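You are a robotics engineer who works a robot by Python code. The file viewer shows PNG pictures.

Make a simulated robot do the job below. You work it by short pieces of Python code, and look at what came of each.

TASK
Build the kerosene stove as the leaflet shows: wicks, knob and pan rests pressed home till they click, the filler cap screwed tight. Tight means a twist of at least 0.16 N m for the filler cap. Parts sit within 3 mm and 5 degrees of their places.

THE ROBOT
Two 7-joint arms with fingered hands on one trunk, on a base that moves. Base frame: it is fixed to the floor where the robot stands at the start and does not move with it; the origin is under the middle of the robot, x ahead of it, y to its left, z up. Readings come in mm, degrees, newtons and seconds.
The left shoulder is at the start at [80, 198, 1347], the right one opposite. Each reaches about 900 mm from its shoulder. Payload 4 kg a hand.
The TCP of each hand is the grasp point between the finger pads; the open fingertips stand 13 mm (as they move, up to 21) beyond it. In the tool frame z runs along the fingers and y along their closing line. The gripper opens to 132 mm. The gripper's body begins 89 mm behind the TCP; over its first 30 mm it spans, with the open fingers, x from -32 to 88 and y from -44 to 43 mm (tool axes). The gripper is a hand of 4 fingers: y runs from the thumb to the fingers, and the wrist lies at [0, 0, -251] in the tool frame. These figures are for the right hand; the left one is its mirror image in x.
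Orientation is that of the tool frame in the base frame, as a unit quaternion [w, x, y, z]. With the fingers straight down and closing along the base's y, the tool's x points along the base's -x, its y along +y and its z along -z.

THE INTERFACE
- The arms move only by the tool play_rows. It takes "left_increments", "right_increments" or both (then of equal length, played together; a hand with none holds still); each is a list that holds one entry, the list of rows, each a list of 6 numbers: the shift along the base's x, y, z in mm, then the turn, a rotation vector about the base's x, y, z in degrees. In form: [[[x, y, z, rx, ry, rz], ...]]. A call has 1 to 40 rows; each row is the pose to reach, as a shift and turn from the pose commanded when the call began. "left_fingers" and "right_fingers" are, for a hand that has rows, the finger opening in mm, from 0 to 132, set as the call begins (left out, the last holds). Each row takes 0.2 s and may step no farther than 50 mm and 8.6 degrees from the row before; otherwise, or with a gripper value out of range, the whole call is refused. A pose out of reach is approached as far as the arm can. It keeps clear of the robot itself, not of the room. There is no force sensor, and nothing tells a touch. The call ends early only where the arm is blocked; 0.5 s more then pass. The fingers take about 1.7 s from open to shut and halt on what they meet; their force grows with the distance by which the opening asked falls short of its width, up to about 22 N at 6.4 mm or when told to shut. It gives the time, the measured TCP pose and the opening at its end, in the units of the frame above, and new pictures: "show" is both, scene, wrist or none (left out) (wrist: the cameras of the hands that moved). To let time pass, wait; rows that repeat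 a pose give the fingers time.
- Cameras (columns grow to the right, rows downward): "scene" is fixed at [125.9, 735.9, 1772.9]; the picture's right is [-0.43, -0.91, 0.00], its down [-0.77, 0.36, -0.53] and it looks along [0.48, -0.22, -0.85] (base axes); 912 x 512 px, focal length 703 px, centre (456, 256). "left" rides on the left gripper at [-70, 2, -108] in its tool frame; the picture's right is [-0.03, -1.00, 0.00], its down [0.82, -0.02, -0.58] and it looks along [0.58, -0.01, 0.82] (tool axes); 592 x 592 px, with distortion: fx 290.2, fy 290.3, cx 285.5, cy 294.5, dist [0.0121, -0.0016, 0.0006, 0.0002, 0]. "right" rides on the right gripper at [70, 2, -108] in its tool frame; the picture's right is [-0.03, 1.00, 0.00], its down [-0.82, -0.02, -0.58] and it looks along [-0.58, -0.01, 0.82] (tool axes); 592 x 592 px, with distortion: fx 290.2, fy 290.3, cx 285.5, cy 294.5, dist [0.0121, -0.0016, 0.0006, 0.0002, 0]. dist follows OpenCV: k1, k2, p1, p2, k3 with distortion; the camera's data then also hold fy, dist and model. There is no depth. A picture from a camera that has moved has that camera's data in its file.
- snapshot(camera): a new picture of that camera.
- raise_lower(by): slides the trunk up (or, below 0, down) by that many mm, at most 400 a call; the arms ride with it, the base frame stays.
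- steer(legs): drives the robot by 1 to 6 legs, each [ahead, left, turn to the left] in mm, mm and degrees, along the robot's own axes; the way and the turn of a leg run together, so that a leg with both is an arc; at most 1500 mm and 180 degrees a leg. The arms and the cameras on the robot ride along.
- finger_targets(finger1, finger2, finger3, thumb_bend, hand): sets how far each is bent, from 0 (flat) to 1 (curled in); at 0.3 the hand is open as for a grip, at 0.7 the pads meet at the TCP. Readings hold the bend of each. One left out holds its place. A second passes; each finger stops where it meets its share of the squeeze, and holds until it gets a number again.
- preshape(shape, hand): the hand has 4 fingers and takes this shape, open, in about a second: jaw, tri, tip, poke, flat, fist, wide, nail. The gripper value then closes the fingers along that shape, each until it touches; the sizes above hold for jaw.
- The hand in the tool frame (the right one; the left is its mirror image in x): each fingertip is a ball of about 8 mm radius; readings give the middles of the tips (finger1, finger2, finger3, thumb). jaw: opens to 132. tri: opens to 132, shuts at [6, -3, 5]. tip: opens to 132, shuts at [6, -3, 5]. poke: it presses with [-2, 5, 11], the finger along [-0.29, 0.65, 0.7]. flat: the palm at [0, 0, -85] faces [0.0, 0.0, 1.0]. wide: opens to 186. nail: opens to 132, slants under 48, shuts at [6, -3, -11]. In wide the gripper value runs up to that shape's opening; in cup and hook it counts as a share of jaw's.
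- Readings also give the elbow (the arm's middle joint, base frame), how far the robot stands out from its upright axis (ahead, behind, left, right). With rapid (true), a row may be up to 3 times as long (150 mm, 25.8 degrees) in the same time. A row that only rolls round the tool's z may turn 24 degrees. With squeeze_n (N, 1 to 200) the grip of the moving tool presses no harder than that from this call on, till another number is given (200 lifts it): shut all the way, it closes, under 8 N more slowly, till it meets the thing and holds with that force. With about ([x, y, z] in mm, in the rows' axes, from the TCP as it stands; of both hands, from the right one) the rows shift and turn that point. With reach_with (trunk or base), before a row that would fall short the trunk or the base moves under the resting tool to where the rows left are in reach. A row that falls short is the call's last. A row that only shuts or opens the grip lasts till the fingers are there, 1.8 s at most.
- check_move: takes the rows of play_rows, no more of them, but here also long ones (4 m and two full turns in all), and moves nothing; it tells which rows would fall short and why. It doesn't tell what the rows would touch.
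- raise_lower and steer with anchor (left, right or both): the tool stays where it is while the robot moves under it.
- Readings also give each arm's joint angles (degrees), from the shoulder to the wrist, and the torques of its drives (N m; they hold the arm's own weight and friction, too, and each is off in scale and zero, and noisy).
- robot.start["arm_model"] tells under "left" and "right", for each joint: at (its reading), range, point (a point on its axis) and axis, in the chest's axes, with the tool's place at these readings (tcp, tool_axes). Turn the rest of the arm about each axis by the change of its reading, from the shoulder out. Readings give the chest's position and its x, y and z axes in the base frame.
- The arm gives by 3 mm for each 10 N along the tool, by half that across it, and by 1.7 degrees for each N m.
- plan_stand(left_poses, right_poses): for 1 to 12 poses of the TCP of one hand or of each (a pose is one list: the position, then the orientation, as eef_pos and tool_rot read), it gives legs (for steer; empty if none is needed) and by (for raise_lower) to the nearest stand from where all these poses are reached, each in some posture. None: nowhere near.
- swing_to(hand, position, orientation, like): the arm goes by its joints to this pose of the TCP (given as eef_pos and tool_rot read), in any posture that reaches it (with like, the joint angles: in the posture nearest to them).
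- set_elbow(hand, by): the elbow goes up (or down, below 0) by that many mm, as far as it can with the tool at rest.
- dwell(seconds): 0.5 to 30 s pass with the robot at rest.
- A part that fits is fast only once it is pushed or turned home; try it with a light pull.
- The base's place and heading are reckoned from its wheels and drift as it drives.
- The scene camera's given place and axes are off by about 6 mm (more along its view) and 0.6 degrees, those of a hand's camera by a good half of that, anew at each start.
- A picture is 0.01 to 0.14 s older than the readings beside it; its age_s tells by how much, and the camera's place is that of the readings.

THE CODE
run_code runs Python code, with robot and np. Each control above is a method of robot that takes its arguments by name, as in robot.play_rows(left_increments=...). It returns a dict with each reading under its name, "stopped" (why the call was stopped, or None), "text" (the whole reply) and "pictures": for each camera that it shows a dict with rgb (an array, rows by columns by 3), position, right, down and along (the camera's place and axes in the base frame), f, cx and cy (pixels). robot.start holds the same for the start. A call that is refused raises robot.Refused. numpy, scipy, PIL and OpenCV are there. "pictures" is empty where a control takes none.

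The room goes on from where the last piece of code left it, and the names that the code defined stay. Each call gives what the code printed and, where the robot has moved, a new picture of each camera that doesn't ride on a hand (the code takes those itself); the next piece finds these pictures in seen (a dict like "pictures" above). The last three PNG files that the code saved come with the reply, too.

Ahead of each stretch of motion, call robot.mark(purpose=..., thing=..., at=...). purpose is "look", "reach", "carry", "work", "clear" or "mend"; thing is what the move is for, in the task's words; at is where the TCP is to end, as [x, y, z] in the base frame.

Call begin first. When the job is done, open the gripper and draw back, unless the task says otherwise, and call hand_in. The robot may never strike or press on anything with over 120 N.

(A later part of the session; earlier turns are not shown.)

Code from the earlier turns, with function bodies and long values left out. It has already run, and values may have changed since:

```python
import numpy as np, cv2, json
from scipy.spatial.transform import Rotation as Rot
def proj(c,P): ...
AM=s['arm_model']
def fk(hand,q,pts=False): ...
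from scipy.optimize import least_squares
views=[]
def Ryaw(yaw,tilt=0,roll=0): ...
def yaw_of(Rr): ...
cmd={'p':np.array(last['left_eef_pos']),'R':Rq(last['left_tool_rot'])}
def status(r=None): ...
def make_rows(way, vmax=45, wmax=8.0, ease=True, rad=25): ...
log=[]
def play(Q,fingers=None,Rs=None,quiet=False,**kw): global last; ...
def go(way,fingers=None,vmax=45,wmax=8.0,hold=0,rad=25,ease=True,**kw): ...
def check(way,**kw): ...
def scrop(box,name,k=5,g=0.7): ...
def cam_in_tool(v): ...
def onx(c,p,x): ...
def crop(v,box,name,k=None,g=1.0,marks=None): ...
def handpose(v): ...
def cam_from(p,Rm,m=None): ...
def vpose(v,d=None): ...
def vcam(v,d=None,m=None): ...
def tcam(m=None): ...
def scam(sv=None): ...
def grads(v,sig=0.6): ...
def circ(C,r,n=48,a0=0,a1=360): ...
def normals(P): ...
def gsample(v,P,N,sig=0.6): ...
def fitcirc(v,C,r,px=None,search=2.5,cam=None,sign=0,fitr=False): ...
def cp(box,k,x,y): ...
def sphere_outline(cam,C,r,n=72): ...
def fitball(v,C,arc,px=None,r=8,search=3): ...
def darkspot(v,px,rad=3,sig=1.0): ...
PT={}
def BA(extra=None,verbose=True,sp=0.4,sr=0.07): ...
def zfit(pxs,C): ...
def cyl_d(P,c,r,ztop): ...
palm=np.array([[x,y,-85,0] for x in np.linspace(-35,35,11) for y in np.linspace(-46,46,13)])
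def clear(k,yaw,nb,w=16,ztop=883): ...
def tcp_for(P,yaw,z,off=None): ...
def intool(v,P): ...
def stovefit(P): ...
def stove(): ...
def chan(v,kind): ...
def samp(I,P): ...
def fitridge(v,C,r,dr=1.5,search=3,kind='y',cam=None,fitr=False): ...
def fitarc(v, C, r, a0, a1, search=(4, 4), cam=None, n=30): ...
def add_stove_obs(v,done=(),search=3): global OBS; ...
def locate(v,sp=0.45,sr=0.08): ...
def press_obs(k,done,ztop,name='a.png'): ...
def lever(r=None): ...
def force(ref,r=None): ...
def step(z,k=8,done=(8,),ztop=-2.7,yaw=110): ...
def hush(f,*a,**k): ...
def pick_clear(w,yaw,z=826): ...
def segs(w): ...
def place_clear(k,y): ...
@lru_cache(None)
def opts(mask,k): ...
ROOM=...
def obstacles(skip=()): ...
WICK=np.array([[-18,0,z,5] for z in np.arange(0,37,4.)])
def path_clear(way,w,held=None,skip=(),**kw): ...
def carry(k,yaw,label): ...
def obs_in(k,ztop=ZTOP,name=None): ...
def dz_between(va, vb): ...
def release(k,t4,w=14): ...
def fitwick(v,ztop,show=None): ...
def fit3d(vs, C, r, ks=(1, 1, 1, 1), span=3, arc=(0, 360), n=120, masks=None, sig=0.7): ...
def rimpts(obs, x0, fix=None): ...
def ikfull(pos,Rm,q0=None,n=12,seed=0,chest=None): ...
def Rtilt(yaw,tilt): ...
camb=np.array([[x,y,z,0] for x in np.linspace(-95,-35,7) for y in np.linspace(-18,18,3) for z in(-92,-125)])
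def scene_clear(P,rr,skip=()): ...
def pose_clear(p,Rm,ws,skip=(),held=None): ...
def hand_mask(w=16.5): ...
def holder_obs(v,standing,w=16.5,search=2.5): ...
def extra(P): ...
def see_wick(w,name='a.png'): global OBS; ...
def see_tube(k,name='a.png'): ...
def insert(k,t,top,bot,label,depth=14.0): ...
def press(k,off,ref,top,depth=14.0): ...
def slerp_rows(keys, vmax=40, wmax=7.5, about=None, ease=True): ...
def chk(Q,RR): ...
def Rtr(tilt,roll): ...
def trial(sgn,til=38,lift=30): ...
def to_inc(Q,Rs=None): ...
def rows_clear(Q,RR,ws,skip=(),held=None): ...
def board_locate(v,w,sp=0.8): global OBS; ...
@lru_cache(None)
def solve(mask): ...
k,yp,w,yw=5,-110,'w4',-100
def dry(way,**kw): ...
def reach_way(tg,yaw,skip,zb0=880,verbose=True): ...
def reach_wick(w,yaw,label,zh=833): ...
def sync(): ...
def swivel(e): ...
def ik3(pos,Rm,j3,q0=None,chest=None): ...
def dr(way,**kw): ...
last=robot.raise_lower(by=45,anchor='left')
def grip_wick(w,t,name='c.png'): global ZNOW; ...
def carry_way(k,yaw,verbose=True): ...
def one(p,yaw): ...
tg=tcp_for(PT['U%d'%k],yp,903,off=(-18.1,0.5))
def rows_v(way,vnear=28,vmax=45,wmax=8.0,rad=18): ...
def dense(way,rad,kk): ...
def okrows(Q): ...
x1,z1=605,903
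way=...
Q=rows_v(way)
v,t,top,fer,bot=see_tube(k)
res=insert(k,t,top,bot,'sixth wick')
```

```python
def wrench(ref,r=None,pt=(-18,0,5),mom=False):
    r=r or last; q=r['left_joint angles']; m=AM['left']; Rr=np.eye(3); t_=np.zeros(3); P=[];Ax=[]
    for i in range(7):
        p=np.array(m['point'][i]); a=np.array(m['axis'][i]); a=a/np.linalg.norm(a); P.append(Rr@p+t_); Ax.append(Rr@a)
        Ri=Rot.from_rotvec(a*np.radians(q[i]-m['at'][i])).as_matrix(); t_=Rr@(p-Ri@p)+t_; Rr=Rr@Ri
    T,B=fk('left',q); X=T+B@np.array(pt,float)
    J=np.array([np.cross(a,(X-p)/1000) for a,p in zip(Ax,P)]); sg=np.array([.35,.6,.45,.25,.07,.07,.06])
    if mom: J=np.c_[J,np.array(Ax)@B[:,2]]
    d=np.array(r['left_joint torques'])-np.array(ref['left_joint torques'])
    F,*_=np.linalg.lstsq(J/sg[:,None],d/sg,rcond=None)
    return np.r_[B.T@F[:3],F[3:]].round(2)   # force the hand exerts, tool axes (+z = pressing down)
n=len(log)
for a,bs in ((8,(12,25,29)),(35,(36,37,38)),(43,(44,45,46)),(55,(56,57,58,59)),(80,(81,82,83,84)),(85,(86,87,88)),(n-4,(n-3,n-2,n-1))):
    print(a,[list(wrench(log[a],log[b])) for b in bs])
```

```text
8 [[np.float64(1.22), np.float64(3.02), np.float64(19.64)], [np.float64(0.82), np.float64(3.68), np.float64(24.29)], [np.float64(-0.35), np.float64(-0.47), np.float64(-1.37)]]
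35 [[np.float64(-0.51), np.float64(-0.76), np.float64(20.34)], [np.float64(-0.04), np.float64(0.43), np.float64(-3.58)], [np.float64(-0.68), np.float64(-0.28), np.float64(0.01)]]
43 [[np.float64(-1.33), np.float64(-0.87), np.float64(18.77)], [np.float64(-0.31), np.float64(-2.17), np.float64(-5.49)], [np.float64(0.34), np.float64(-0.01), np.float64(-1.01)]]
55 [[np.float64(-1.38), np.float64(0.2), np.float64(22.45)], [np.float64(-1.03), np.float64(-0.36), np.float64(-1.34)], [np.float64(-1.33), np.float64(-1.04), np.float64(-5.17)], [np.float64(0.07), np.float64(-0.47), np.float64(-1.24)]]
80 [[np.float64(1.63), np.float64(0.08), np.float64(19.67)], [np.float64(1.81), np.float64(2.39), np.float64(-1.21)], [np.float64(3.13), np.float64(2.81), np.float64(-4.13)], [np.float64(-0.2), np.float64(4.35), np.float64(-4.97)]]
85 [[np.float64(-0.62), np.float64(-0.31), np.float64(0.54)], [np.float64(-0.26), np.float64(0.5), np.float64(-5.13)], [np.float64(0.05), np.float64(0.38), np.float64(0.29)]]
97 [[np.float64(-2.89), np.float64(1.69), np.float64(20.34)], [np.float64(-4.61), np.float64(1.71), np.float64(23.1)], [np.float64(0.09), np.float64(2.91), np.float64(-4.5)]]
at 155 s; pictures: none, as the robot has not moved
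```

```python
release(k,res[1],16)
k,yp,w=2,-92,'w9'
for yw in (-100,-120,-135,-150,-165,-175,-185):
    tg=tcp_for(PT[w],yw,826); print(yw,tg.round(0),path_clear_at(tg,yw) if 0 else '',pose_clear(tg,Ryaw(yw),[16,-5],skip=[w]))
print(ROOM)
```

```text
released: hand rose 2.90 wick proud 19.9 resid px 0.5 w 16.3
-100 [611. 193. 826.]  [(-12.0, 'orange'), (2.0, 'rest1'), (12.5, 'hw9'), (26.3, 'w8'), (26.7, 'board'), (29.1, 'hw8'), (30.3, 'w3'), (30.6, 'hw4'), (34.7, 'table'), (41.6, 'hw3'), (53.5, 'gray'), (65.3, 'w2'), (66.2, 'hw7'), (70.9, 'hw2'), (106.4, 'hw6'), (107.6, 'hw1'), (142.4, 'rest0'), (142.9, 'hw5'), (147.0, 'hw0'), (153.5, 'disc'), (161.1, 'discknob'), (186.9, 'green'), (253.7, 'tank'), (257.6, 'neck'), (301.6, 'P2'), (317.7, 'P3'), (326.2, 'U7'), (329.6, 'U8'), (340.1, 'U6'), (348.4, 'U9'), (364.4, 'U5'), (372.0, 'spindle'), (373.8, 'U0'), (389.0, 'U4'), (395.9, 'U1'), (404.7, 'U3'), (407.4, 'U2'), (421.4, 'P1'), (433.3, 'P0')]
-120 [605. 196. 826.]  [(-3.0, 'orange'), (2.0, 'rest1'), (12.5, 'hw9'), (19.0, 'w8'), (20.5, 'hw4'), (24.6, 'hw8'), (26.7, 'board'), (28.3, 'w3'), (34.7, 'table'), (40.4, 'hw3'), (58.4, 'w2'), (60.4, 'hw7'), (60.8, 'gray'), (65.5, 'hw2'), (97.8, 'hw6'), (100.6, 'hw1'), (137.0, 'hw5'), (138.9, 'hw0'), (141.6, 'rest0'), (152.9, 'disc'), (160.2, 'discknob'), (171.8, 'green'), (258.5, 'tank'), (261.7, 'neck'), (311.4, 'P2'), (317.4, 'P3'), (332.2, 'U7'), (333.4, 'U8'), (347.7, 'U6'), (350.8, 'U9'), (372.6, 'U5'), (376.0, 'U0'), (384.5, 'spindle'), (396.5, 'U4'), (398.9, 'U1'), (410.9, 'U3'), (411.9, 'U2'), (430.6, 'P1'), (435.0, 'P0')]
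-135 [601. 198. 826.]  [(2.0, 'rest1'), (6.2, 'orange'), (12.3, 'w8'), (12.5, 'hw9'), (15.8, 'hw4'), (21.8, 'hw8'), (26.7, 'board'), (26.8, 'w3'), (34.7, 'table'), (38.9, 'hw3'), (55.6, 'hw7'), (56.6, 'w2'), (64.1, 'hw2'), (67.0, 'gray'), (91.7, 'hw6'), (97.7, 'hw1'), (131.0, 'hw5'), (134.9, 'hw0'), (145.1, 'rest0'), (152.1, 'disc'), (159.2, 'discknob'), (167.8, 'green'), (268.8, 'tank'), (272.0, 'neck'), (324.8, 'P3'), (325.3, 'P2'), (343.5, 'U8'), (343.6, 'U7'), (359.9, 'U9'), (360.1, 'U6'), (384.7, 'U0'), (385.2, 'U5'), (396.6, 'spindle'), (408.2, 'U1'), (408.8, 'U4'), (422.1, 'U2'), (422.2, 'U3'), (443.5, 'P0'), (443.8, 'P1')]
-150 [598. 202. 826.]  [(2.0, 'rest1'), (6.3, 'w8'), (12.5, 'hw9'), (12.8, 'orange'), (14.8, 'hw4'), (17.2, 'w3'), (19.8, 'hw8'), (26.7, 'board'), (31.6, 'hw3'), (34.7, 'table'), (51.5, 'hw7'), (54.4, 'w2'), (62.0, 'hw2'), (68.4, 'gray'), (87.4, 'hw6'), (97.2, 'hw1'), (126.5, 'hw5'), (133.3, 'hw0'), (144.4, 'rest0'), (153.6, 'disc'), (161.3, 'discknob'), (169.8, 'green'), (272.1, 'tank'), (280.2, 'neck'), (330.0, 'P2'), (337.8, 'P3'), (355.1, 'U7'), (358.5, 'U8'), (367.9, 'U6'), (374.1, 'U9'), (391.9, 'U5'), (392.5, 'spindle'), (398.7, 'U0'), (416.9, 'U4'), (422.5, 'U1'), (431.2, 'U3'), (434.9, 'U2'), (450.1, 'P1'), (457.2, 'P0')]
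-165 [597. 207. 826.]  [(2.9, 'w8'), (3.7, 'rest1'), (9.8, 'orange'), (12.5, 'hw9'), (13.0, 'w3'), (16.2, 'hw4'), (18.9, 'hw8'), (26.1, 'hw3'), (26.7, 'board'), (34.7, 'table'), (46.0, 'w2'), (49.5, 'hw7'), (54.6, 'hw2'), (73.2, 'gray'), (85.3, 'hw6'), (90.1, 'hw1'), (124.3, 'hw5'), (128.6, 'hw0'), (138.0, 'rest0'), (146.6, 'disc'), (167.8, 'green'), (169.6, 'discknob'), (268.1, 'tank'), (275.8, 'neck'), (327.5, 'P2'), (345.9, 'P3'), (351.3, 'U7'), (355.1, 'U8'), (364.7, 'U6'), (374.2, 'U9'), (388.9, 'U5'), (391.2, 'spindle'), (397.2, 'U0'), (413.8, 'U4'), (419.5, 'U1'), (427.7, 'U3'), (430.8, 'U2'), (447.5, 'P1'), (461.4, 'P0')]
-175 [596. 210. 826.]  [(3.0, 'w8'), (4.0, 'orange'), (5.8, 'rest1'), (12.5, 'hw9'), (14.3, 'w3'), (16.3, 'hw4'), (18.9, 'hw8'), (23.8, 'hw3'), (26.7, 'board'), (34.7, 'table'), (42.8, 'w2'), (49.5, 'hw7'), (51.6, 'hw2'), (78.1, 'gray'), (85.3, 'hw6'), (85.6, 'hw1'), (123.7, 'hw0'), (124.3, 'hw5'), (134.7, 'rest0'), (142.5, 'disc'), (167.5, 'discknob'), (170.3, 'green'), (267.1, 'tank'), (274.4, 'neck'), (325.8, 'P2'), (343.6, 'P3'), (350.4, 'U7'), (353.7, 'U8'), (364.2, 'U6'), (372.5, 'U9'), (385.8, 'spindle'), (388.3, 'U5'), (395.5, 'U0'), (413.3, 'U4'), (418.0, 'U1'), (426.9, 'U3'), (429.6, 'U2'), (445.6, 'P1'), (459.6, 'P0')]
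-185 [596. 213. 826.]  [(-2.2, 'orange'), (4.5, 'rest1'), (5.0, 'w8'), (12.5, 'hw9'), (15.5, 'hw4'), (17.7, 'w3'), (19.4, 'hw8'), (23.4, 'hw3'), (26.7, 'board'), (34.7, 'table'), (41.9, 'w2'), (48.6, 'hw7'), (50.2, 'hw2'), (74.5, 'gray'), (81.3, 'hw6'), (82.8, 'hw1'), (118.9, 'hw5'), (120.3, 'hw0'), (132.6, 'rest0'), (139.2, 'disc'), (163.0, 'discknob'), (175.7, 'green'), (264.0, 'tank'), (272.9, 'neck'), (320.2, 'P2'), (342.6, 'P3'), (346.7, 'U7'), (352.0, 'U8'), (358.8, 'U6'), (372.1, 'U9'), (381.3, 'spindle'), (382.5, 'U5'), (395.1, 'U0'), (407.7, 'U4'), (416.8, 'U1'), (422.5, 'U3'), (426.9, 'U2'), (440.1, 'P1'), (459.1, 'P0')]
{'orange': (array([681.2, 245. ,   0. ]), 54, 884), 'gray': (array([716, 102,   0]), 30, 872), 'green': (array([882, 372,   0]), 68, 890), 'rest0': (array([663.9, 387. ,   0. ]), 11, 811), 'rest1': (array([600, 182,   0]), 11, 811)}
at 156 s; pictures: scene, c.png
```

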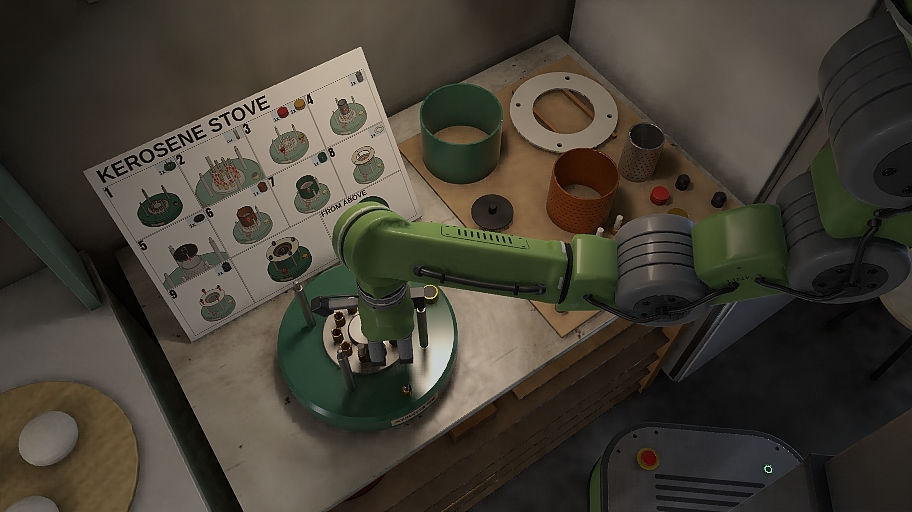

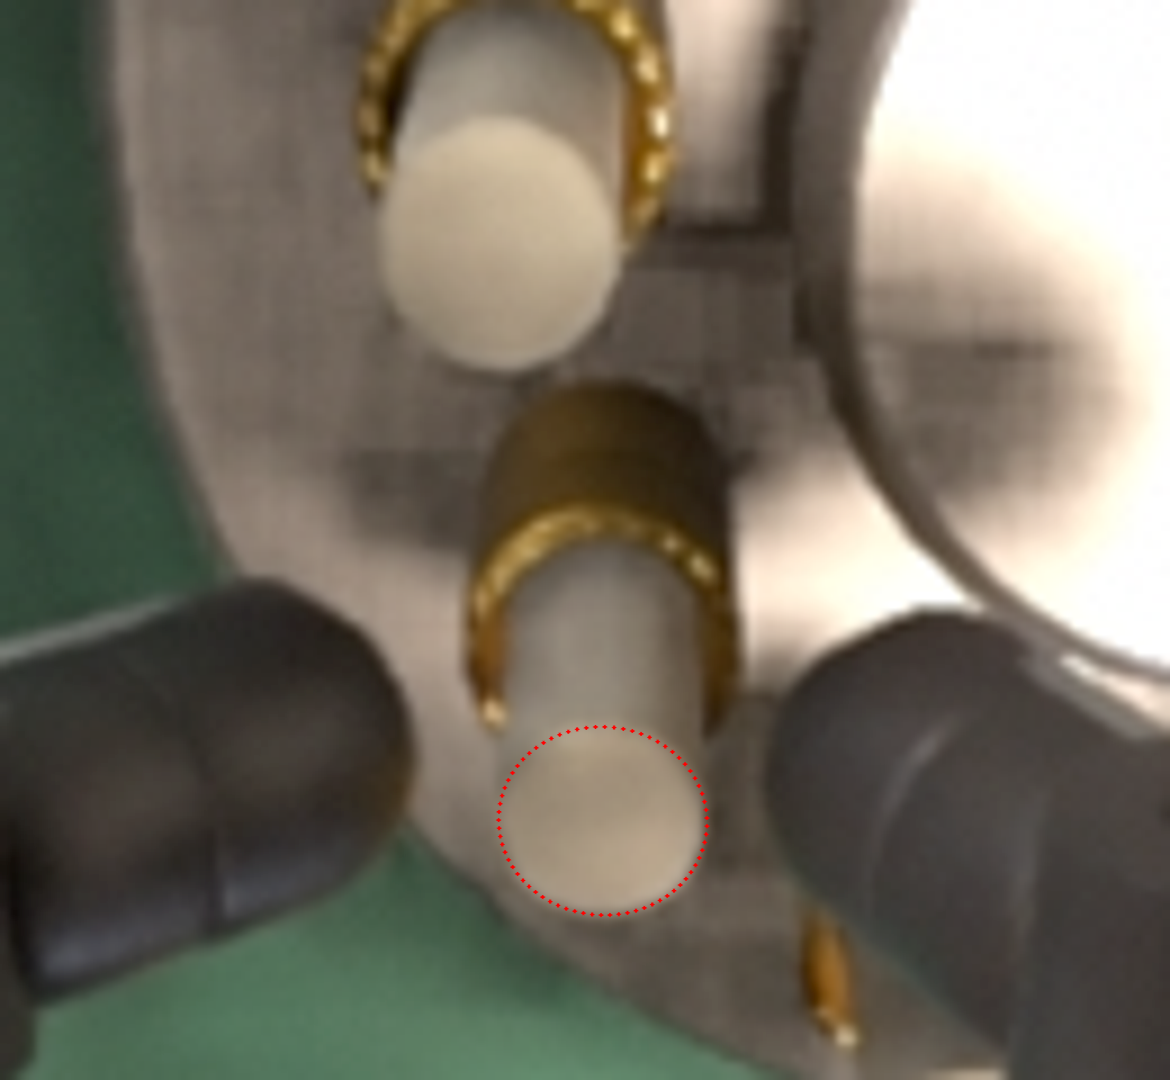

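```python
ids=[v_['id'] for v_ in views if v_['tcp'][1]<420]
print([(i,views[i]['tcp'].round(0).tolist(),round(yaw_of(vpose(views[i])[1]))) for i in ids])
sel=[i for i in ids if views[i]['tcp'][1]<200]; print(sel)
i0=sel[0]; vv=views[i0]
mk=[proj(vcam(vv),circ([600,182,811],11)),proj(vcam(vv),circ([641,104,801],13.5)),proj(vcam(vv),circ([587,104,799],17.5)),proj(vcam(vv),circ([588,17,811],11)),proj(vcam(vv),circ([646,52,811],11)),proj(vcam(vv),circ([716,102,787],29))]
crop(vv,(0,0,592,592),'a.png',2,0.8,mk)
vv=views[i0-1]; crop(vv,(0,0,592,592),'b.png',2,0.8,[proj(vcam(vv),circ([600,182,811],11))])
```

```text
[(0, [628.0, 376.0, 1005.0], 149), (1, [627.0, 375.0, 1006.0], 149), (2, [528.0, 388.0, 901.0], 99), (3, [524.0, 385.0, 829.0], 104), (4, [523.0, 385.0, 825.0], 104), (31, [596.0, 393.0, 835.0], 55), (37, [585.0, 352.0, 834.0], 110), (43, [593.0, 310.0, 835.0], 108), (45, [536.0, 343.0, 833.0], 88), (46, [536.0, 344.0, 827.0], 88), (47, [536.0, 344.0, 828.0], 88), (58, [600.0, 366.0, 824.0], 135), (59, [599.0, 367.0, 818.0], 135), (60, [598.0, 367.0, 817.0], 135), (61, [588.0, 384.0, 836.0], 46), (62, [589.0, 383.0, 822.0], 46), (63, [590.0, 382.0, 822.0], 46), (64, [589.0, 383.0, 831.0], 46), (65, [596.0, 386.0, 832.0], -134), (66, [597.0, 388.0, 823.0], -133), (67, [597.0, 386.0, 817.0], -133), (68, [586.0, 357.0, 835.0], -85), (69, [585.0, 358.0, 828.0], -85), (70, [585.0, 358.0, 828.0], -85), (80, [595.0, 373.0, 892.0], -69), (81, [555.0, 185.0, 833.0], -100), (82, [554.0, 182.0, 825.0], -100), (83, [554.0, 182.0, 826.0], -100), (84, [554.0, 184.0, 857.0], -100)]
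[81, 82, 83, 84]
at 156 s; pictures: a.png, b.png
```

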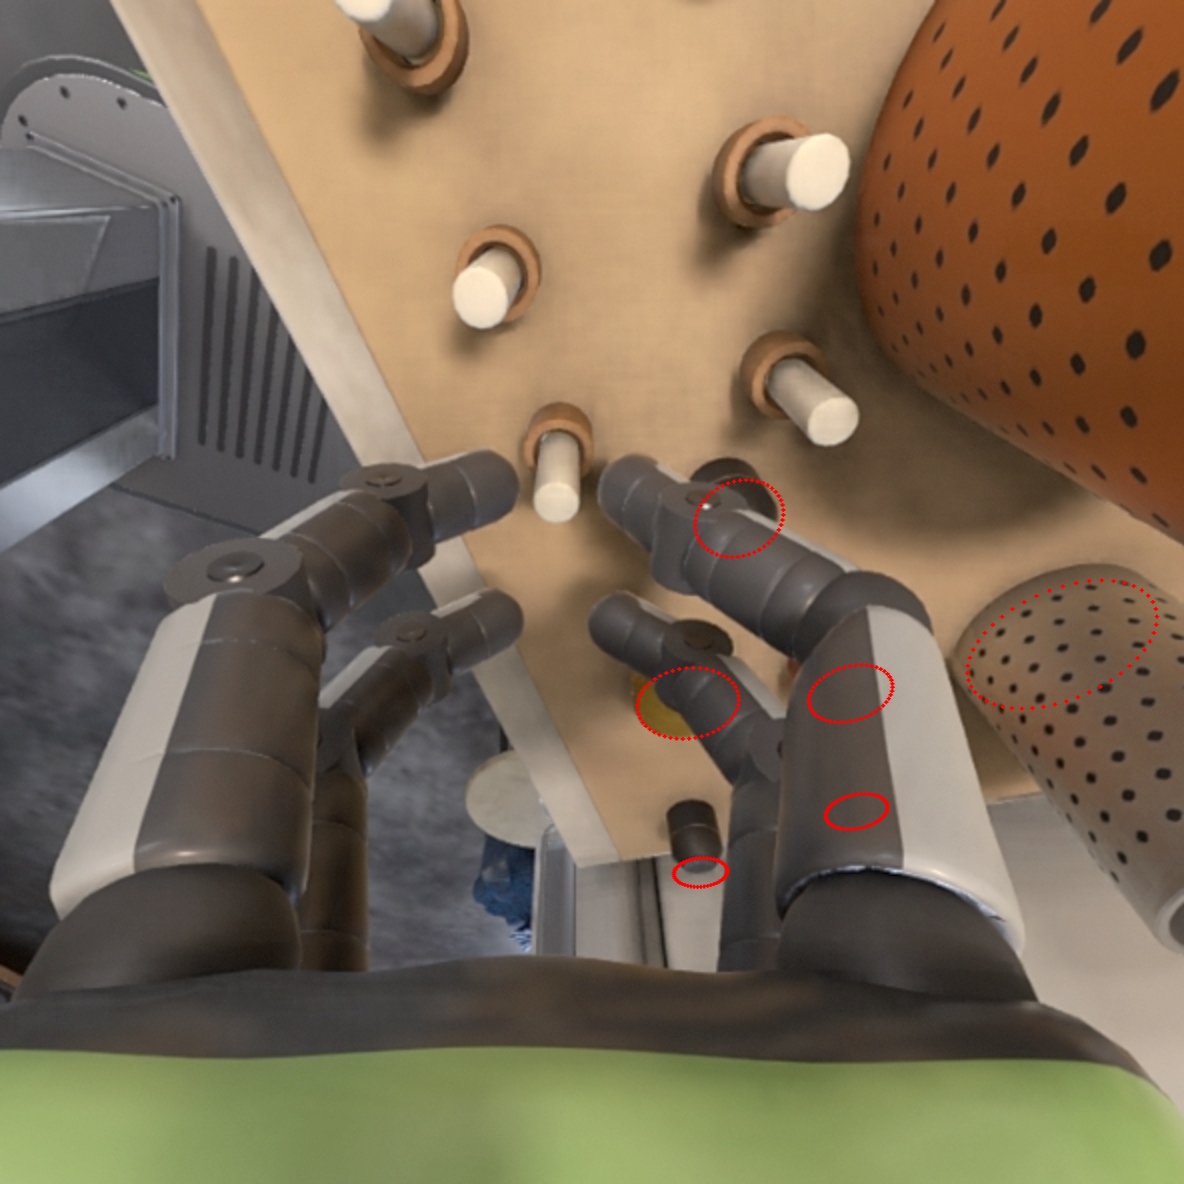

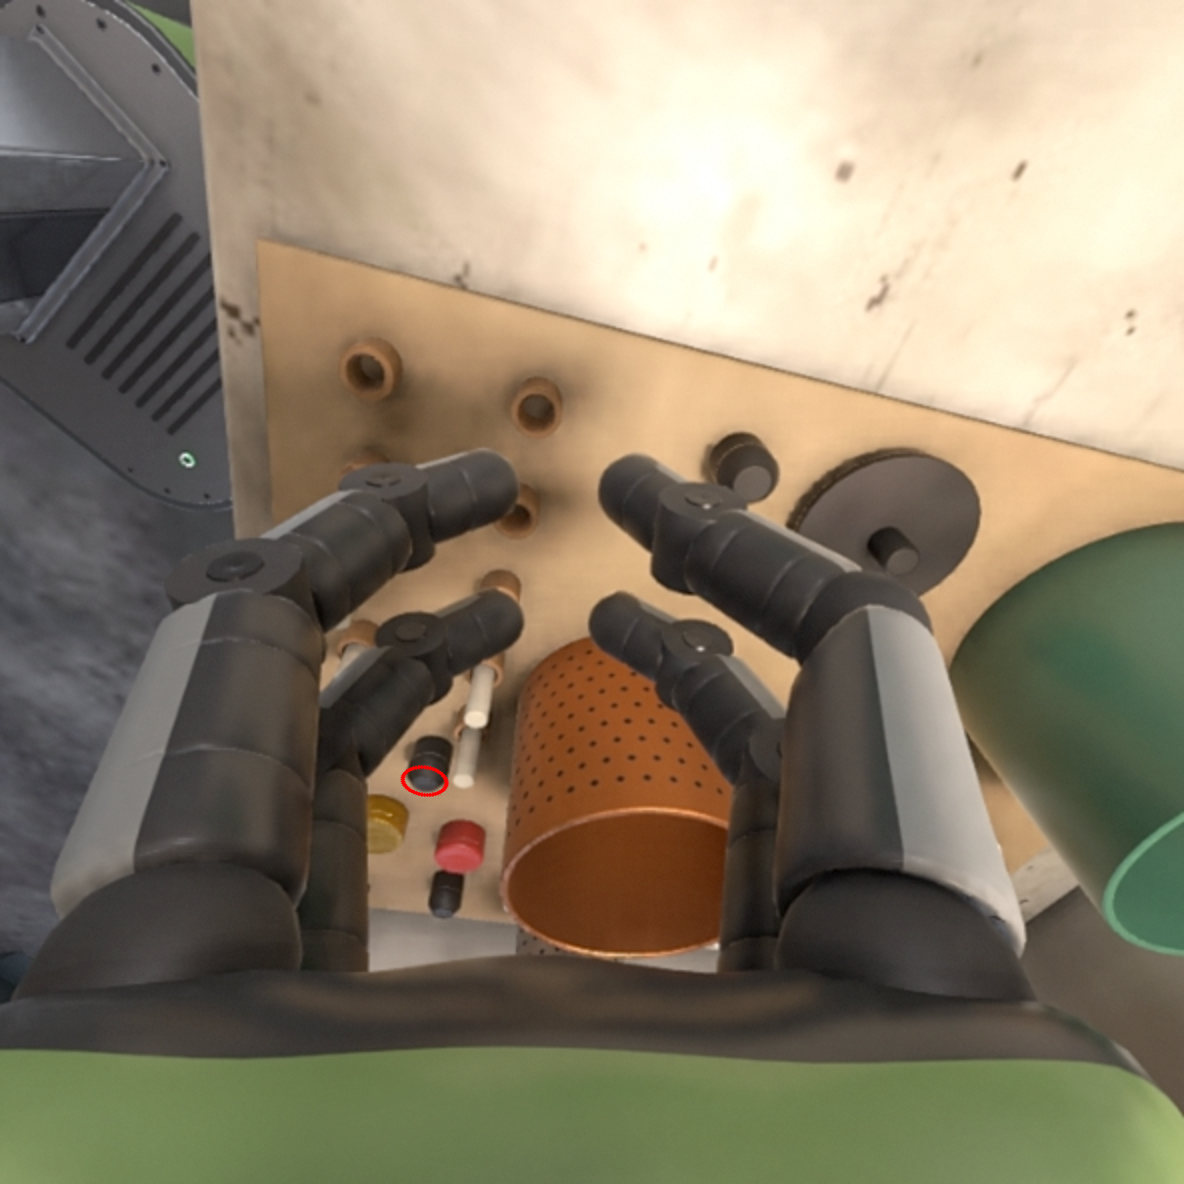

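```python
def rowsclear(Q,w,held=None,skip=()):
    Q=np.vstack([np.r_[cmd['p'],cmd['yaw']],Q]); Q=np.vstack([a+(b-a)*t_ for a,b in zip(Q[:-1],Q[1:]) for t_ in np.linspace(0,1,8)])
    F=np.vstack([segs(x) for x in np.atleast_1d(w)]+[palm,camb]+([held] if held is not None else [])); P=np.vstack([q[:3]+Ryaw(q[3]).apply(F[:,:3]) for q in Q]); rr=np.tile(F[:,3],len(Q))
    d={k_:(cyl_d(P,*o)-rr).min() for k_,o in obstacles(skip).items()}
    return sorted((round(float(x),1),k_) for k_,x in d.items())[:4]
def reach_rows(tg,yaw,skip,wd=None,xb=608,zb=903,vnear=24,zend=880):
    p0=cmd['p'].copy(); y0=cmd['yaw']; wd=last['left_gripper_width'] if wd is None else wd; g=np.array([605.5,599.5]); sk=list(skip)+['U%d'%k for k in range(10)]
    p_start=path_clear([(p0+[0,0,60],y0)],wd,skip=sk)[0][0]; Y=lambda f:y0+(yaw-y0)*f
    for zs,f in ((945,0),(955,.5),(965,1),(980,1)):
        way=[(np.r_[p0[:2],zs],y0)]
        if f and p0[1]>620: way+=[(np.r_[(1-f)*(p0[:2]*.5+np.array([610,470])*.5)+f*g,zs+15],Y(.12))]
        way+=[(np.array([612,470.,935]),Y(.42)),(np.array([xb+6,350.,zb+3]),Y(.75))]
        if tg[1]<235: way+=[(np.array([xb,255.,zb]),Y(.97))]
        way+=[(np.r_[tg[:2],zend],yaw),(tg,yaw)]
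        Q=rows_v(way,vnear=vnear); pc=rowsclear(Q,wd,skip=sk); dp=min([d for d,n in pc if n[0]=='P']+[99])
        if dp>=min(9.5,p_start-.3): break
    print('reach z',zs,len(Q),pc,okrows(Q)); return Q,pc
w='w8'
for yw in (-160,-170,-175,-180,-185):
    tg=tcp_for(PT[w],yw,826); print(yw,tg.round(0),pose_clear(tg,Ryaw(yw),[16,-5],skip=[w])[:4])
yw=-178; Q,pc=reach_rows(tcp_for(PT[w],yw,833),yw,[w]); print(Q.round(0))
```

```text
-160 [589. 247. 826.] [(1.6, 'orange'), (3.8, 'w9'), (7.5, 'w3'), (12.5, 'hw8')]
-170 [589. 250. 826.] [(2.9, 'w9'), (7.4, 'orange'), (9.5, 'w3'), (12.5, 'hw8')]
-175 [588. 251. 826.] [(3.2, 'w9'), (8.6, 'w3'), (10.3, 'orange'), (12.5, 'hw8')]
-180 [588. 253. 826.] [(4.0, 'w9'), (7.6, 'w3'), (12.2, 'orange'), (12.5, 'hw8')]
-185 [589. 255. 826.] [(5.2, 'w9'), (6.3, 'w3'), (12.5, 'hw8'), (13.2, 'orange')]
reach z 965 18 [(5.3, 'orange'), (8.1, 'w9'), (9.1, 'P2'), (9.9, 'w3')] ok
[[ 548.  636.  898. -110.]
 [ 548.  636.  934. -110.]
 [ 563.  627.  969. -112.]
 [ 598.  603.  977. -117.]
 [ 607.  564.  968. -124.]
 [ 609.  523.  953. -130.]
 [ 611.  482.  939. -137.]
 [ 612.  441.  928. -144.]
 [ 613.  401.  918. -151.]
 [ 614.  367.  910. -158.]
 [ 612.  342.  904. -162.]
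 [ 606.  321.  898. -166.]
 [ 601.  299.  892. -170.]
 [ 595.  278.  887. -174.]
 [ 590.  258.  878. -177.]
 [ 588.  252.  856. -178.]
 [ 588.  252.  840. -178.]
 [ 588.  252.  833. -178.]]
at 156 s; pictures: scene
```

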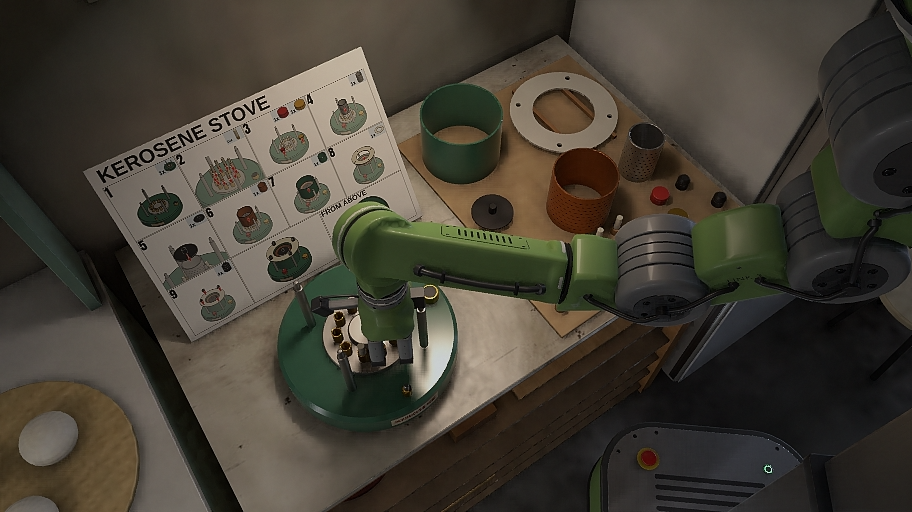

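```python
yw=-182; Q,pc=reach_rows(tcp_for(PT[w],yw,833),yw,[w],zend=905,zb=912); assert pc[0][0]>6
robot.mark(purpose='reach',thing='seventh wick',at=list(map(float,tcp_for(PT[w],yw,826))))
play(np.vstack([Q,Q[-1]])); assert not last['stopped']
v,t=see_wick(w,'b.png'); crop(v,(0,0,592,592),'a.png',2,0.8)
```

```text
reach z 965 19 [(8.1, 'w3'), (8.7, 'w9'), (9.1, 'P2'), (12.9, 'orange')] ok
STOPPED time: 159.8
left_eef_pos: [610.7, 345.0, 914.8]
left_tool_rot: [-0.001, -0.132, 0.991, 0.0]
left_gripper_width: 16.6
left_shape: tip
left_bend: [0.65, 0.66, 0.65, 0.65]
left_fingertips: [[-18.3, 15.9, 5.0], [17.9, 14.2, 5.9], [17.4, -15.9, 5.1], [-18.6, -15.8, 5.1]]
left_joint angles: [45.3, -42.3, 68.4, 78.8, 131.2, 132.5, -138.3]
left_joint torques: [0.1, 1.93, 15.57, 6.67, -0.04, -0.03, 0.15]
left_elbow: [316.3, 264.1, 1124.7]
right_eef_pos: [402.7, -352.0, 1051.0]
right_tool_rot: [-0.001, 0.264, 0.964, 0.0]
right_gripper_width: 132.0
right_shape: jaw
right_bend: [0.3, 0.3, 0.3, 0.3]
right_fingertips: [[18.7, 74.1, 5.7], [-17.6, 74.6, 5.5], [-18.3, -74.8, 5.0], [17.9, -73.7, 4.6]]
right_joint angles: [14.3, -20.6, 87.3, 51.0, 106.8, 162.8, 2.5]
right_joint torques: [-1.59, 8.88, 11.6, 5.9, 0.08, -0.13, 0.0]
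right_elbow: [198.3, -148.3, 1193.5]
left joints allow a turn about the tool's z of: [0.0, -330.0]
trunk travel left (down, up): [-792.0, 48.0]
robot x, y, heading: [151.8, 138.5, -30.7]
stands out: [513.0, 275.0, 486.0, 378.0]
chest position: [154.7, 139.5, 1383.6]
chest axes: [[0.8601, -0.51, -0.0011], [0.51, 0.8601, -0.0003], [0.0011, -0.0003, 1.0]]
stopped in row 13 (right hand): the arm was blocked; the commanded pose is now the measured one
t 159.8 stop stopped in row 13 (right hand): the arm was blocked; the commanded pose is now the measured one tcp [610.7, 345.0, 914.8] err [22.25 91.32 81.8 ] yaw -164.8 zax [-0.11 -0.02] w 16.6 bend [0.65, 0.66, 0.65, 0.65]
   tips [[-18.3, 15.9, 5.0], [17.9, 14.2, 5.9], [17.4, -15.9, 5.1], [-18.6, -15.8, 5.1]] j [45.3, -42.3, 68.4, 78.8, 131.2, 132.5, -138.3] tq [0.1, 1.93, 15.57, 6.67, -0.04, -0.03, 0.15] chest z 1383.6
Traceback (most recent call last):
  File "code108", line 3, in <module>
    play(np.vstack([Q,Q[-1]])); assert not last['stopped']
                                       ^^^^^^^^^^^^^^^^^^^
AssertionError
at 160 s; pictures: scene
```

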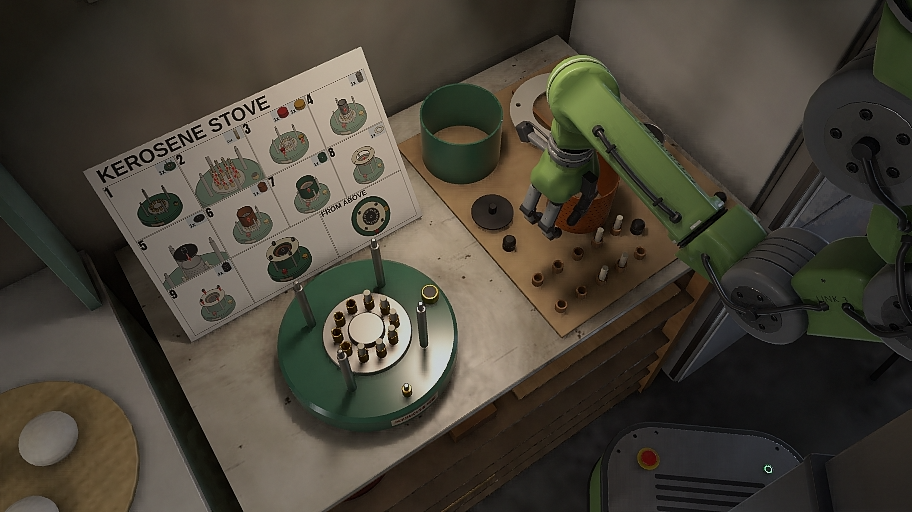

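```python
sync()
def quat(R_): q=R_.as_quat(); return [float(q[3]),float(q[0]),float(q[1]),float(q[2])]
def jpath(q1,n=21):
    q0=np.array(last['left_joint angles']); ch=np.array(last['chest position']); A=np.array(last['chest axes']).T; out=[]
    for s in np.linspace(0,1,n):
        q=q0+(q1-q0)*s; T,B=fk('left',q); out.append((A@T+ch,Rot.from_matrix(A@B),q))
    return out
tg=tcp_for(PT[w],yw,833); pos=np.r_[tg[:2],900]
for j3 in (0,10,20,30):
    q,P,e=ik3(pos,Ryaw(yw),j3); print(q.round(1),e)
q1=ik3(pos,Ryaw(yw),12)[0]
for p_,R_,q in jpath(q1,11): print(p_.round(0),R_.apply([0,0,1]).round(2),q[:3].round(0),pose_clear(p_,R_,[16])[:2])
# pseudo-inverse drift along the path just played
def drift(q,poses,W=np.ones(7)):
    ch=np.array(last['chest position']); A=np.array(last['chest axes']).T; q=np.array(q,float); out=[]
    for x in poses:
        pl=A.T@(x[:3]-ch); Rl=A.T@Ryaw(x[3]).as_matrix()
        def f(q):
            T,B=fk('left',q); return np.r_[T-pl,Rot.from_matrix(B@Rl.T).as_rotvec()*300]
        for it in range(3):
            f0=f(q); J=np.array([(f(q+np.eye(7)[i]*.01)-f0)/.01 for i in range(7)]).T; q=q-W*(np.linalg.pinv(J*W)@f0)
        out.append(q.copy())
    return np.array(out)
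D=drift(log[-2]['left_joint angles'],Q[:12]); print(D[:,:4].round(0))
```

```text
[  27.3   -9.9    0.   126.6  110.6  158.7 -158.1] 3.647994942354785e-13
[  27.3  -15.3   10.   121.1  113.1  155.9 -155.6] 2.9020058982496716e-13
[  27.3  -20.9   20.   115.2  116.4  152.1 -152.2] 2.741905469243794e-13
[  27.3  -26.6   30.   109.1   59.7  212.5 -208.9] 3.991210947264551e-13
[610. 345. 917.] [ 0.  0. -1.] [ 45. -42.  68.] [(46.3, 'orange'), (96.7, 'w2')]
[609. 336. 912.] [-0.  0. -1.] [ 44. -40.  63.] [(37.5, 'orange'), (89.0, 'w2')]
[607. 327. 908.] [-0.01  0.01 -1.  ] [ 42. -37.  57.] [(29.7, 'orange'), (82.2, 'w2')]
[606. 318. 904.] [-0.01  0.01 -1.  ] [ 40. -35.  51.] [(22.9, 'orange'), (75.5, 'w8')]
[604. 309. 902.] [-0.01  0.01 -1.  ] [ 38. -32.  46.] [(17.3, 'orange'), (69.5, 'w8')]
[602. 300. 900.] [-0.01  0.01 -1.  ] [ 36. -29.  40.] [(13.1, 'orange'), (64.6, 'w8')]
[599. 290. 898.] [-0.01  0.01 -1.  ] [ 35. -27.  35.] [(10.2, 'orange'), (59.6, 'w8')]
[597. 281. 897.] [-0.01  0.01 -1.  ] [ 33. -24.  29.] [(9.1, 'orange'), (56.6, 'w8')]
[594. 272. 898.] [-0.01  0.01 -1.  ] [ 31. -22.  23.] [(9.8, 'orange'), (55.8, 'w8')]
[591. 263. 898.] [-0.  0. -1.] [ 29. -19.  18.] [(12.3, 'orange'), (56.8, 'w8')]
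[588. 254. 900.] [-0.  0. -1.] [ 27. -16.  12.] [(16.4, 'orange'), (59.4, 'w8')]
[[ 89.  -8.  56.  53.]
 [ 89. -10.  62.  52.]
 [ 87. -11.  68.  51.]
 [ 81. -10.  70.  50.]
 [ 77. -17.  72.  54.]
 [ 72. -24.  73.  59.]
 [ 67. -30.  72.  64.]
 [ 62. -35.  72.  68.]
 [ 56. -39.  72.  72.]
 [ 50. -42.  72.  74.]
 [ 45. -44.  71.  76.]
 [ 41. -46.  71.  78.]]
at 160 s; pictures: none, as the robot has not moved
```

```python
pos=np.r_[tg[:2],913]; q1,P,e=ik3(pos,Ryaw(yw),15); print(q1.round(1),e,min(pose_clear(p_,R_,[16])[0] for p_,R_,q in jpath(q1)))
assert q1[5]<161 and q1[4]>95
def swing(pos,yaw,q1):
    global last
    last=robot.swing_to(hand='left',position=list(map(float,pos)),orientation=quat(Ryaw(yaw)),like=list(map(float,q1)))
    log.append({k_:v_ for k_,v_ in last.items() if k_ not in('pictures','text')})
    cmd['p']=np.array(pos,float); cmd['yaw']=float(yaw); cmd['R']=Ryaw(yaw); status()
robot.mark(purpose='reach',thing='seventh wick',at=list(map(float,tcp_for(PT[w],yw,826))))
swing(pos,yw,q1); assert not last['stopped'] and np.linalg.norm(np.array(last['left_eef_pos'])-pos)<3
go([(tg,yw)],vmax=35,hold=1); assert not last['stopped']
v,t=see_wick(w,'b.png'); crop(v,(0,0,592,592),'a.png',2,0.8)
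```

```text
[  27.3  -17.3   15.   120.   106.9  162.7 -161.7] 1.1228508086206897e-11 (17.0, 'orange')
Traceback (most recent call last):
  File "code110", line 2, in <module>
    assert q1[5]<161 and q1[4]>95
           ^^^^^^^^^^^^^^^^^^^^^^
AssertionError
at 160 s; pictures: none, as the robot has not moved
```

```python
pos=np.r_[tg[:2],906]; q1,P,e=ik3(pos,Ryaw(yw),16); print(q1.round(1),e,min(pose_clear(p_,R_,[16])[0] for p_,R_,q in jpath(q1)))
assert q1[5]<160 and q1[4]>95
def swing(pos,yaw,q1):
    global last
    last=robot.swing_to(hand='left',position=list(map(float,pos)),orientation=quat(Ryaw(yaw)),like=list(map(float,q1)))
    log.append({k_:v_ for k_,v_ in last.items() if k_ not in('pictures','text')})
    cmd['p']=np.array(pos,float); cmd['yaw']=float(yaw); cmd['R']=Ryaw(yaw); status()
robot.mark(purpose='reach',thing='seventh wick',at=list(map(float,tcp_for(PT[w],yw,826))))
swing(pos,yw,q1); assert not last['stopped'] and np.linalg.norm(np.array(last['left_eef_pos'])-pos)<3
go([(tg,yw)],vmax=35,hold=1); assert not last['stopped']
v,t=see_wick(w,'b.png'); crop(v,(0,0,592,592),'a.png',2,0.8)
```

```text
[  27.3  -18.3   16.   118.5  111.9  157.2 -156.7] 5.85754492737038e-13 (12.5, 'orange')
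t 160.5 stop stopped (left hand): the arm was blocked; the commanded pose is now the measured one tcp [610.8, 345.0, 914.8] err [22.35 91.32  8.8 ] yaw -164.8 zax [-0.11 -0.02] w 16.6 bend [0.65, 0.66, 0.65, 0.65]
   tips [[-18.3, 15.9, 5.0], [17.9, 14.2, 5.9], [17.4, -15.9, 5.1], [-18.6, -15.8, 5.1]] j [45.4, -42.3, 68.5, 78.8, 131.2, 132.6, -138.3] tq [0.17, 2.58, 15.12, 6.35, -0.14, 0.06, 0.11] chest z 1383.3
Traceback (most recent call last):
  File "code111", line 9, in <module>
    swing(pos,yw,q1); assert not last['stopped'] and np.linalg.norm(np.array(last['left_eef_pos'])-pos)<3
                             ^^^^^^^^^^^^^^^^^^^^^^^^^^^^^^^^^^^^^^^^^^^^^^^^^^^^^^^^^^^^^^^^^^^^^^^^^^^^
AssertionError
at 160 s; pictures: scene
```

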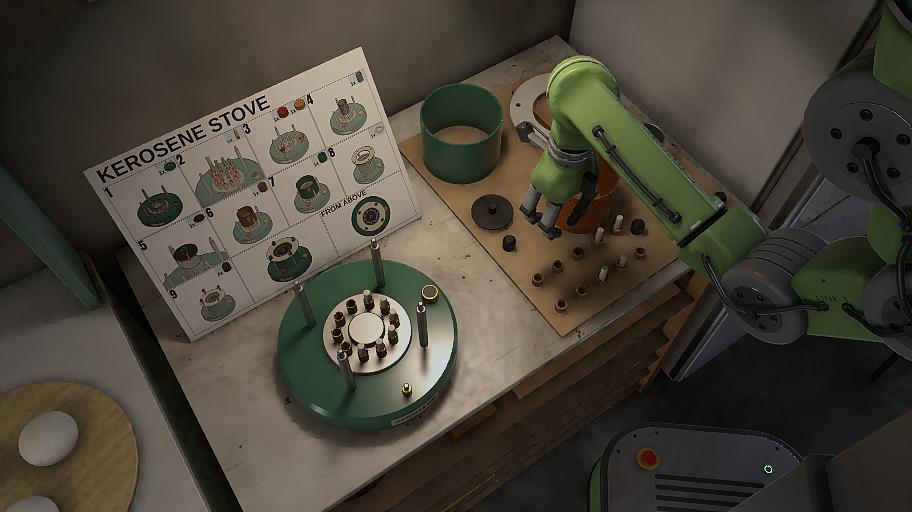

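```python
print(last['text'][-1100:]); sync()
pos=np.array([614,352,908.]); yy=-165; q1,P,e=ik3(pos,Ryaw(yy),16); print(q1.round(1),e,min(pose_clear(p_,R_,[16])[0] for p_,R_,q in jpath(q1)))
assert q1[5]<160 and q1[4]>95
robot.mark(purpose='mend',thing='arm posture for the seventh wick',at=list(map(float,pos)))
swing(pos,yy,q1)
```

```text
dth: 16.6
left_shape: tip
left_bend: [0.65, 0.66, 0.65, 0.65]
left_fingertips: [[-18.3, 15.9, 5.0], [17.9, 14.2, 5.9], [17.4, -15.9, 5.1], [-18.6, -15.8, 5.1]]
left_joint angles: [45.4, -42.3, 68.5, 78.8, 131.2, 132.6, -138.3]
left_joint torques: [0.17, 2.58, 15.12, 6.35, -0.14, 0.06, 0.11]
left_elbow: [316.3, 264.1, 1124.7]
right_eef_pos: [402.9, -352.2, 1050.7]
right_tool_rot: [-0.001, 0.264, 0.964, 0.0]
right_gripper_width: 132.0
right_shape: jaw
right_bend: [0.3, 0.3, 0.3, 0.3]
right_fingertips: [[18.7, 74.1, 5.7], [-17.6, 74.6, 5.5], [-18.3, -74.8, 5.0], [17.9, -73.7, 4.6]]
right_joint angles: [14.3, -20.5, 87.3, 50.9, 106.8, 162.8, 2.5]
right_joint torques: [-1.29, 8.78, 11.15, 6.11, -0.01, 0.01, -0.07]
right_elbow: [196.4, -150.7, 1192.1]
trunk travel left (down, up): [-792.0, 48.0]
robot x, y, heading: [151.8, 138.5, -30.7]
stands out: [514.0, 275.0, 486.0, 378.0]
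chest position: [154.7, 139.3, 1383.3]
chest axes: [[0.8601, -0.5101, -0.0012], [0.5101, 0.8601, -0.0001], [0.0011, -0.0005, 1.0]]
stopped (left hand): the arm was blocked; the commanded pose is now the measured one
[  46.5  -11.7   16.   112.5   69.7  201.  -201.2] 1.7396920871143377e-13 (43.5, 'orange')
Traceback (most recent call last):
  File "code112", line 3, in <module>
    assert q1[5]<160 and q1[4]>95
           ^^^^^^^^^^^^^^^^^^^^^^
AssertionError
at 160 s; pictures: none, as the robot has not moved
```

```python
def ik3(pos,Rm,j3,q0=None,chest=None):
    ch=np.array(last['chest position'])
    if chest is not None: ch[2]=chest
    A=np.array(last['chest axes']).T; pl=A.T@(np.array(pos)-ch); Rl=A.T@Rm.as_matrix()
    h=np.degrees(np.arctan2(pl[1]-197,pl[0]-78)); j7=(yaw_of(Rm)+30.7-h+40+180)%360-180
    def f(x):
        T,B=fk('left',np.r_[x[:2],j3,x[2:]]); return np.r_[T-pl,Rot.from_matrix(B@Rl.T).as_rotvec()*300]
    r_=least_squares(f,[h,0,80,130,132,j7],bounds=([-107,-66,2,91,30,-260],[110,124,147,175,179,260]),max_nfev=200); q=np.r_[r_.x[:2],j3,r_.x[2:]]
    return q,fk('left',q,True)[2],np.linalg.norm(r_.fun)
q1,P,e=ik3(pos,Ryaw(yy),16); print(q1.round(1),e,min(pose_clear(p_,R_,[16])[0] for p_,R_,q in jpath(q1)))
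assert q1[5]<160.5 and q1[4]>95
robot.mark(purpose='mend',thing='arm posture for the seventh wick',at=list(map(float,pos)))
swing(pos,yy,q1)
```

```text
[  46.5  -11.7   16.   112.5  110.3  159.  -160.6] 4.4004687316118537e-13 (42.0, 'orange')
t 162.7 stop None tcp [613.7, 351.2, 908.8] err [-0.3 -0.8  0.8] yaw -164.9 zax [-0.1  -0.13] w 16.6 bend [0.65, 0.66, 0.65, 0.65]
   tips [[-18.3, 15.9, 5.0], [17.9, 14.2, 5.9], [17.4, -15.9, 5.1], [-18.6, -15.8, 5.1]] j [46.7, -40.9, 67.3, 77.7, 132.3, 131.1, -138.8] tq [0.52, 5.54, 13.96, 6.79, -0.17, 0.0, 0.12] chest z 1383.3
at 163 s; pictures: scene
```

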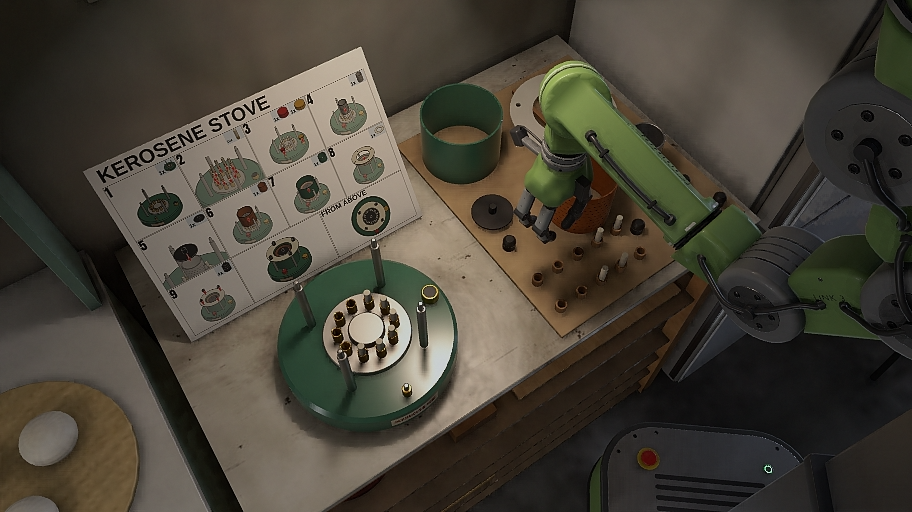

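```python
print(last['text'][-300:])
last=robot.set_elbow(hand='left',by=-55); log.append({k_:v_ for k_,v_ in last.items() if k_ not in('pictures','text')})
status(); print(last['left_elbow']); print(last['text'][-300:])
```

```text
01]
right_elbow: [196.4, -150.7, 1192.1]
trunk travel left (down, up): [-792.0, 48.0]
robot x, y, heading: [151.8, 138.5, -30.7]
stands out: [514.0, 275.0, 494.0, 378.0]
chest position: [154.7, 139.2, 1383.3]
chest axes: [[0.8601, -0.5101, -0.0013], [0.5101, 0.8601, -0.0001], [0.0011, -0.0006, 1.0]]
t 163.7 stop None tcp [613.7, 351.2, 908.8] err [-0.3 -0.8  0.8] yaw -164.9 zax [-0.1  -0.13] w 16.6 bend [0.65, 0.66, 0.65, 0.65]
   tips [[-18.3, 15.9, 5.0], [17.9, 14.2, 5.9], [17.4, -15.9, 5.1], [-18.6, -15.8, 5.1]] j [46.7, -40.9, 67.3, 77.7, 132.3, 131.1, -138.8] tq [0.74, 5.41, 14.0, 6.94, -0.12, 0.07, 0.14] chest z 1383.3
[318.9, 270.5, 1121.0]
04]
right_elbow: [196.4, -150.7, 1192.1]
trunk travel left (down, up): [-792.0, 48.0]
robot x, y, heading: [151.8, 138.5, -30.7]
stands out: [514.0, 275.0, 494.0, 378.0]
chest position: [154.8, 139.2, 1383.3]
chest axes: [[0.8601, -0.5101, -0.0013], [0.5101, 0.8601, -0.0001], [0.0012, -0.0006, 1.0]]
at 164 s; pictures: scene
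```

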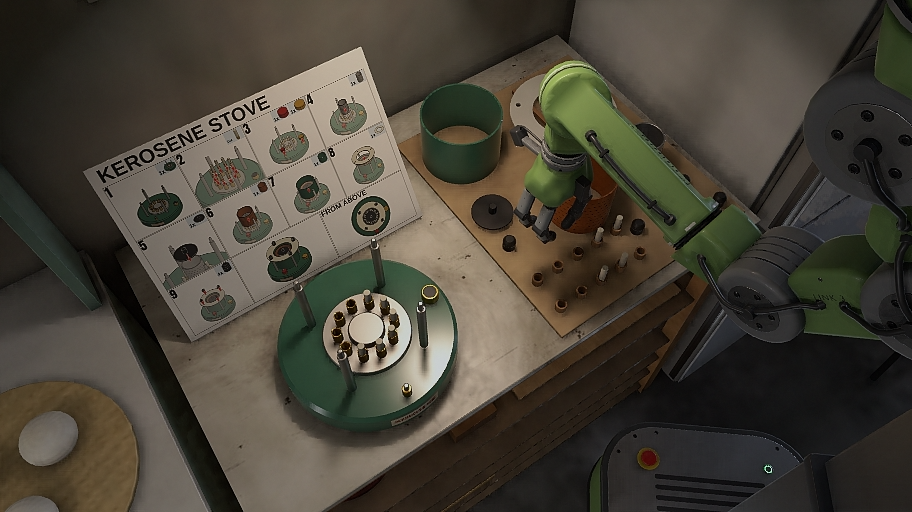

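```python
def drift(q,poses,ch=None):
    ch=np.array(last['chest position']) if ch is None else ch; A=np.array(last['chest axes']).T; q=np.array(q,float); out=[]
    for x in poses:
        pl=A.T@(x[:3]-ch); Rl=A.T@Ryaw(x[3]).as_matrix()
        def f(q):
            T,B=fk('left',q); return np.r_[T-pl,Rot.from_matrix(B@Rl.T).as_rotvec()*300]
        for it in range(2):
            f0=f(q); J=np.array([(f(q+np.eye(7)[i]*.01)-f0)/.01 for i in range(7)]).T; q=q-np.linalg.pinv(J)@f0
        out.append(q.copy())
    return np.array(out)
def line(pts,step=25):
    out=[]
    for a,b in zip(pts[:-1],pts[1:]):
        a=np.array(a,float); b=np.array(b,float); n=max(1,int(max(np.linalg.norm((b-a)[:3])/step,abs(b[3]-a[3])/8))); out+=[a+(b-a)*(i+1)/n for i in range(n)]
    return np.array(out)
# check of the model: sixth wick to the stove and back
D=drift([10.6,-39.8,43.3,97.1,135.9,125.3,-33.7],line([[554,184,857,-100],[595,184,897,-100],[605,250,903,-101],[613,350,906,-103],[612,470,935,-106],[605,599,985,-109],[549,636,980,-110],[549,636,903,-110]])); print(D[-1].round(0),'was 89,-9,58,53')
for back in (0,50,70,90):
    ch=np.array(last['chest position'])-back*np.array(last['chest axes'][0])*[1,1,0]
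    q=drift(last['left_joint angles'],[np.r_[cmd['p'],cmd['yaw']]]*2,ch)[-1]
    for nm,pts in (('w8',[[614,352,908,-165],[588,254,900,-182],[588,254,826,-182]]),('w9',[[614,352,908,-165],[590,254,900,-170],[596,208,895,-170],[596,208,826,-170]]),('w3',[[614,352,908,-165],[590,320,900,-55],[560,228,880,-55],[560,228,826,-55]])):
        D=drift(q,line(pts),ch); i=np.argmin(np.where((D[:,0]>8)&(D[:,0]<50),D[:,1],0)); print(back,nm,'worst',D[i,:3].round(0),'end',D[-1].round(0))
```

```text
[  89.   -9.   57.   52.  136.  126. -123.] was 89,-9,58,53
0 w8 worst [ 27. -48.  65.] end [  27.  -41.   52.   81.  143.  113. -126.]
0 w9 worst [ 27. -46.  63.] end [  18.  -36.   49.   81.  142.  115. -106.]
0 w3 worst [ 46. -40.  65.] end [ 21. -33.  29. 101. 139. 121.   3.]
50 w8 worst [ 23. -38.  64.] end [  23.  -31.   51.   73.  142.  115. -122.]
50 w9 worst [ 23. -36.  63.] end [  15.  -26.   48.   73.  141.  116. -103.]
50 w3 worst [ 40. -31.  63.] end [ 17. -24.  29.  94. 138. 123.   6.]
70 w8 worst [ 22. -33.  64.] end [  22.  -27.   51.   70.  142.  115. -121.]
70 w9 worst [ 22. -32.  62.] end [  14.  -22.   47.   69.  142.  116. -102.]
70 w3 worst [ 38. -27.  62.] end [ 16. -21.  29.  90. 138. 123.   7.]
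90 w8 worst [ 21. -29.  63.] end [  21.  -23.   50.   67.  142.  114. -120.]
90 w9 worst [ 21. -27.  61.] end [  14.  -18.   46.   66.  142.  115. -101.]
90 w3 worst [ 36. -24.  61.] end [ 15. -17.  29.  87. 138. 123.   8.]
at 164 s; pictures: none, as the robot has not moved
```

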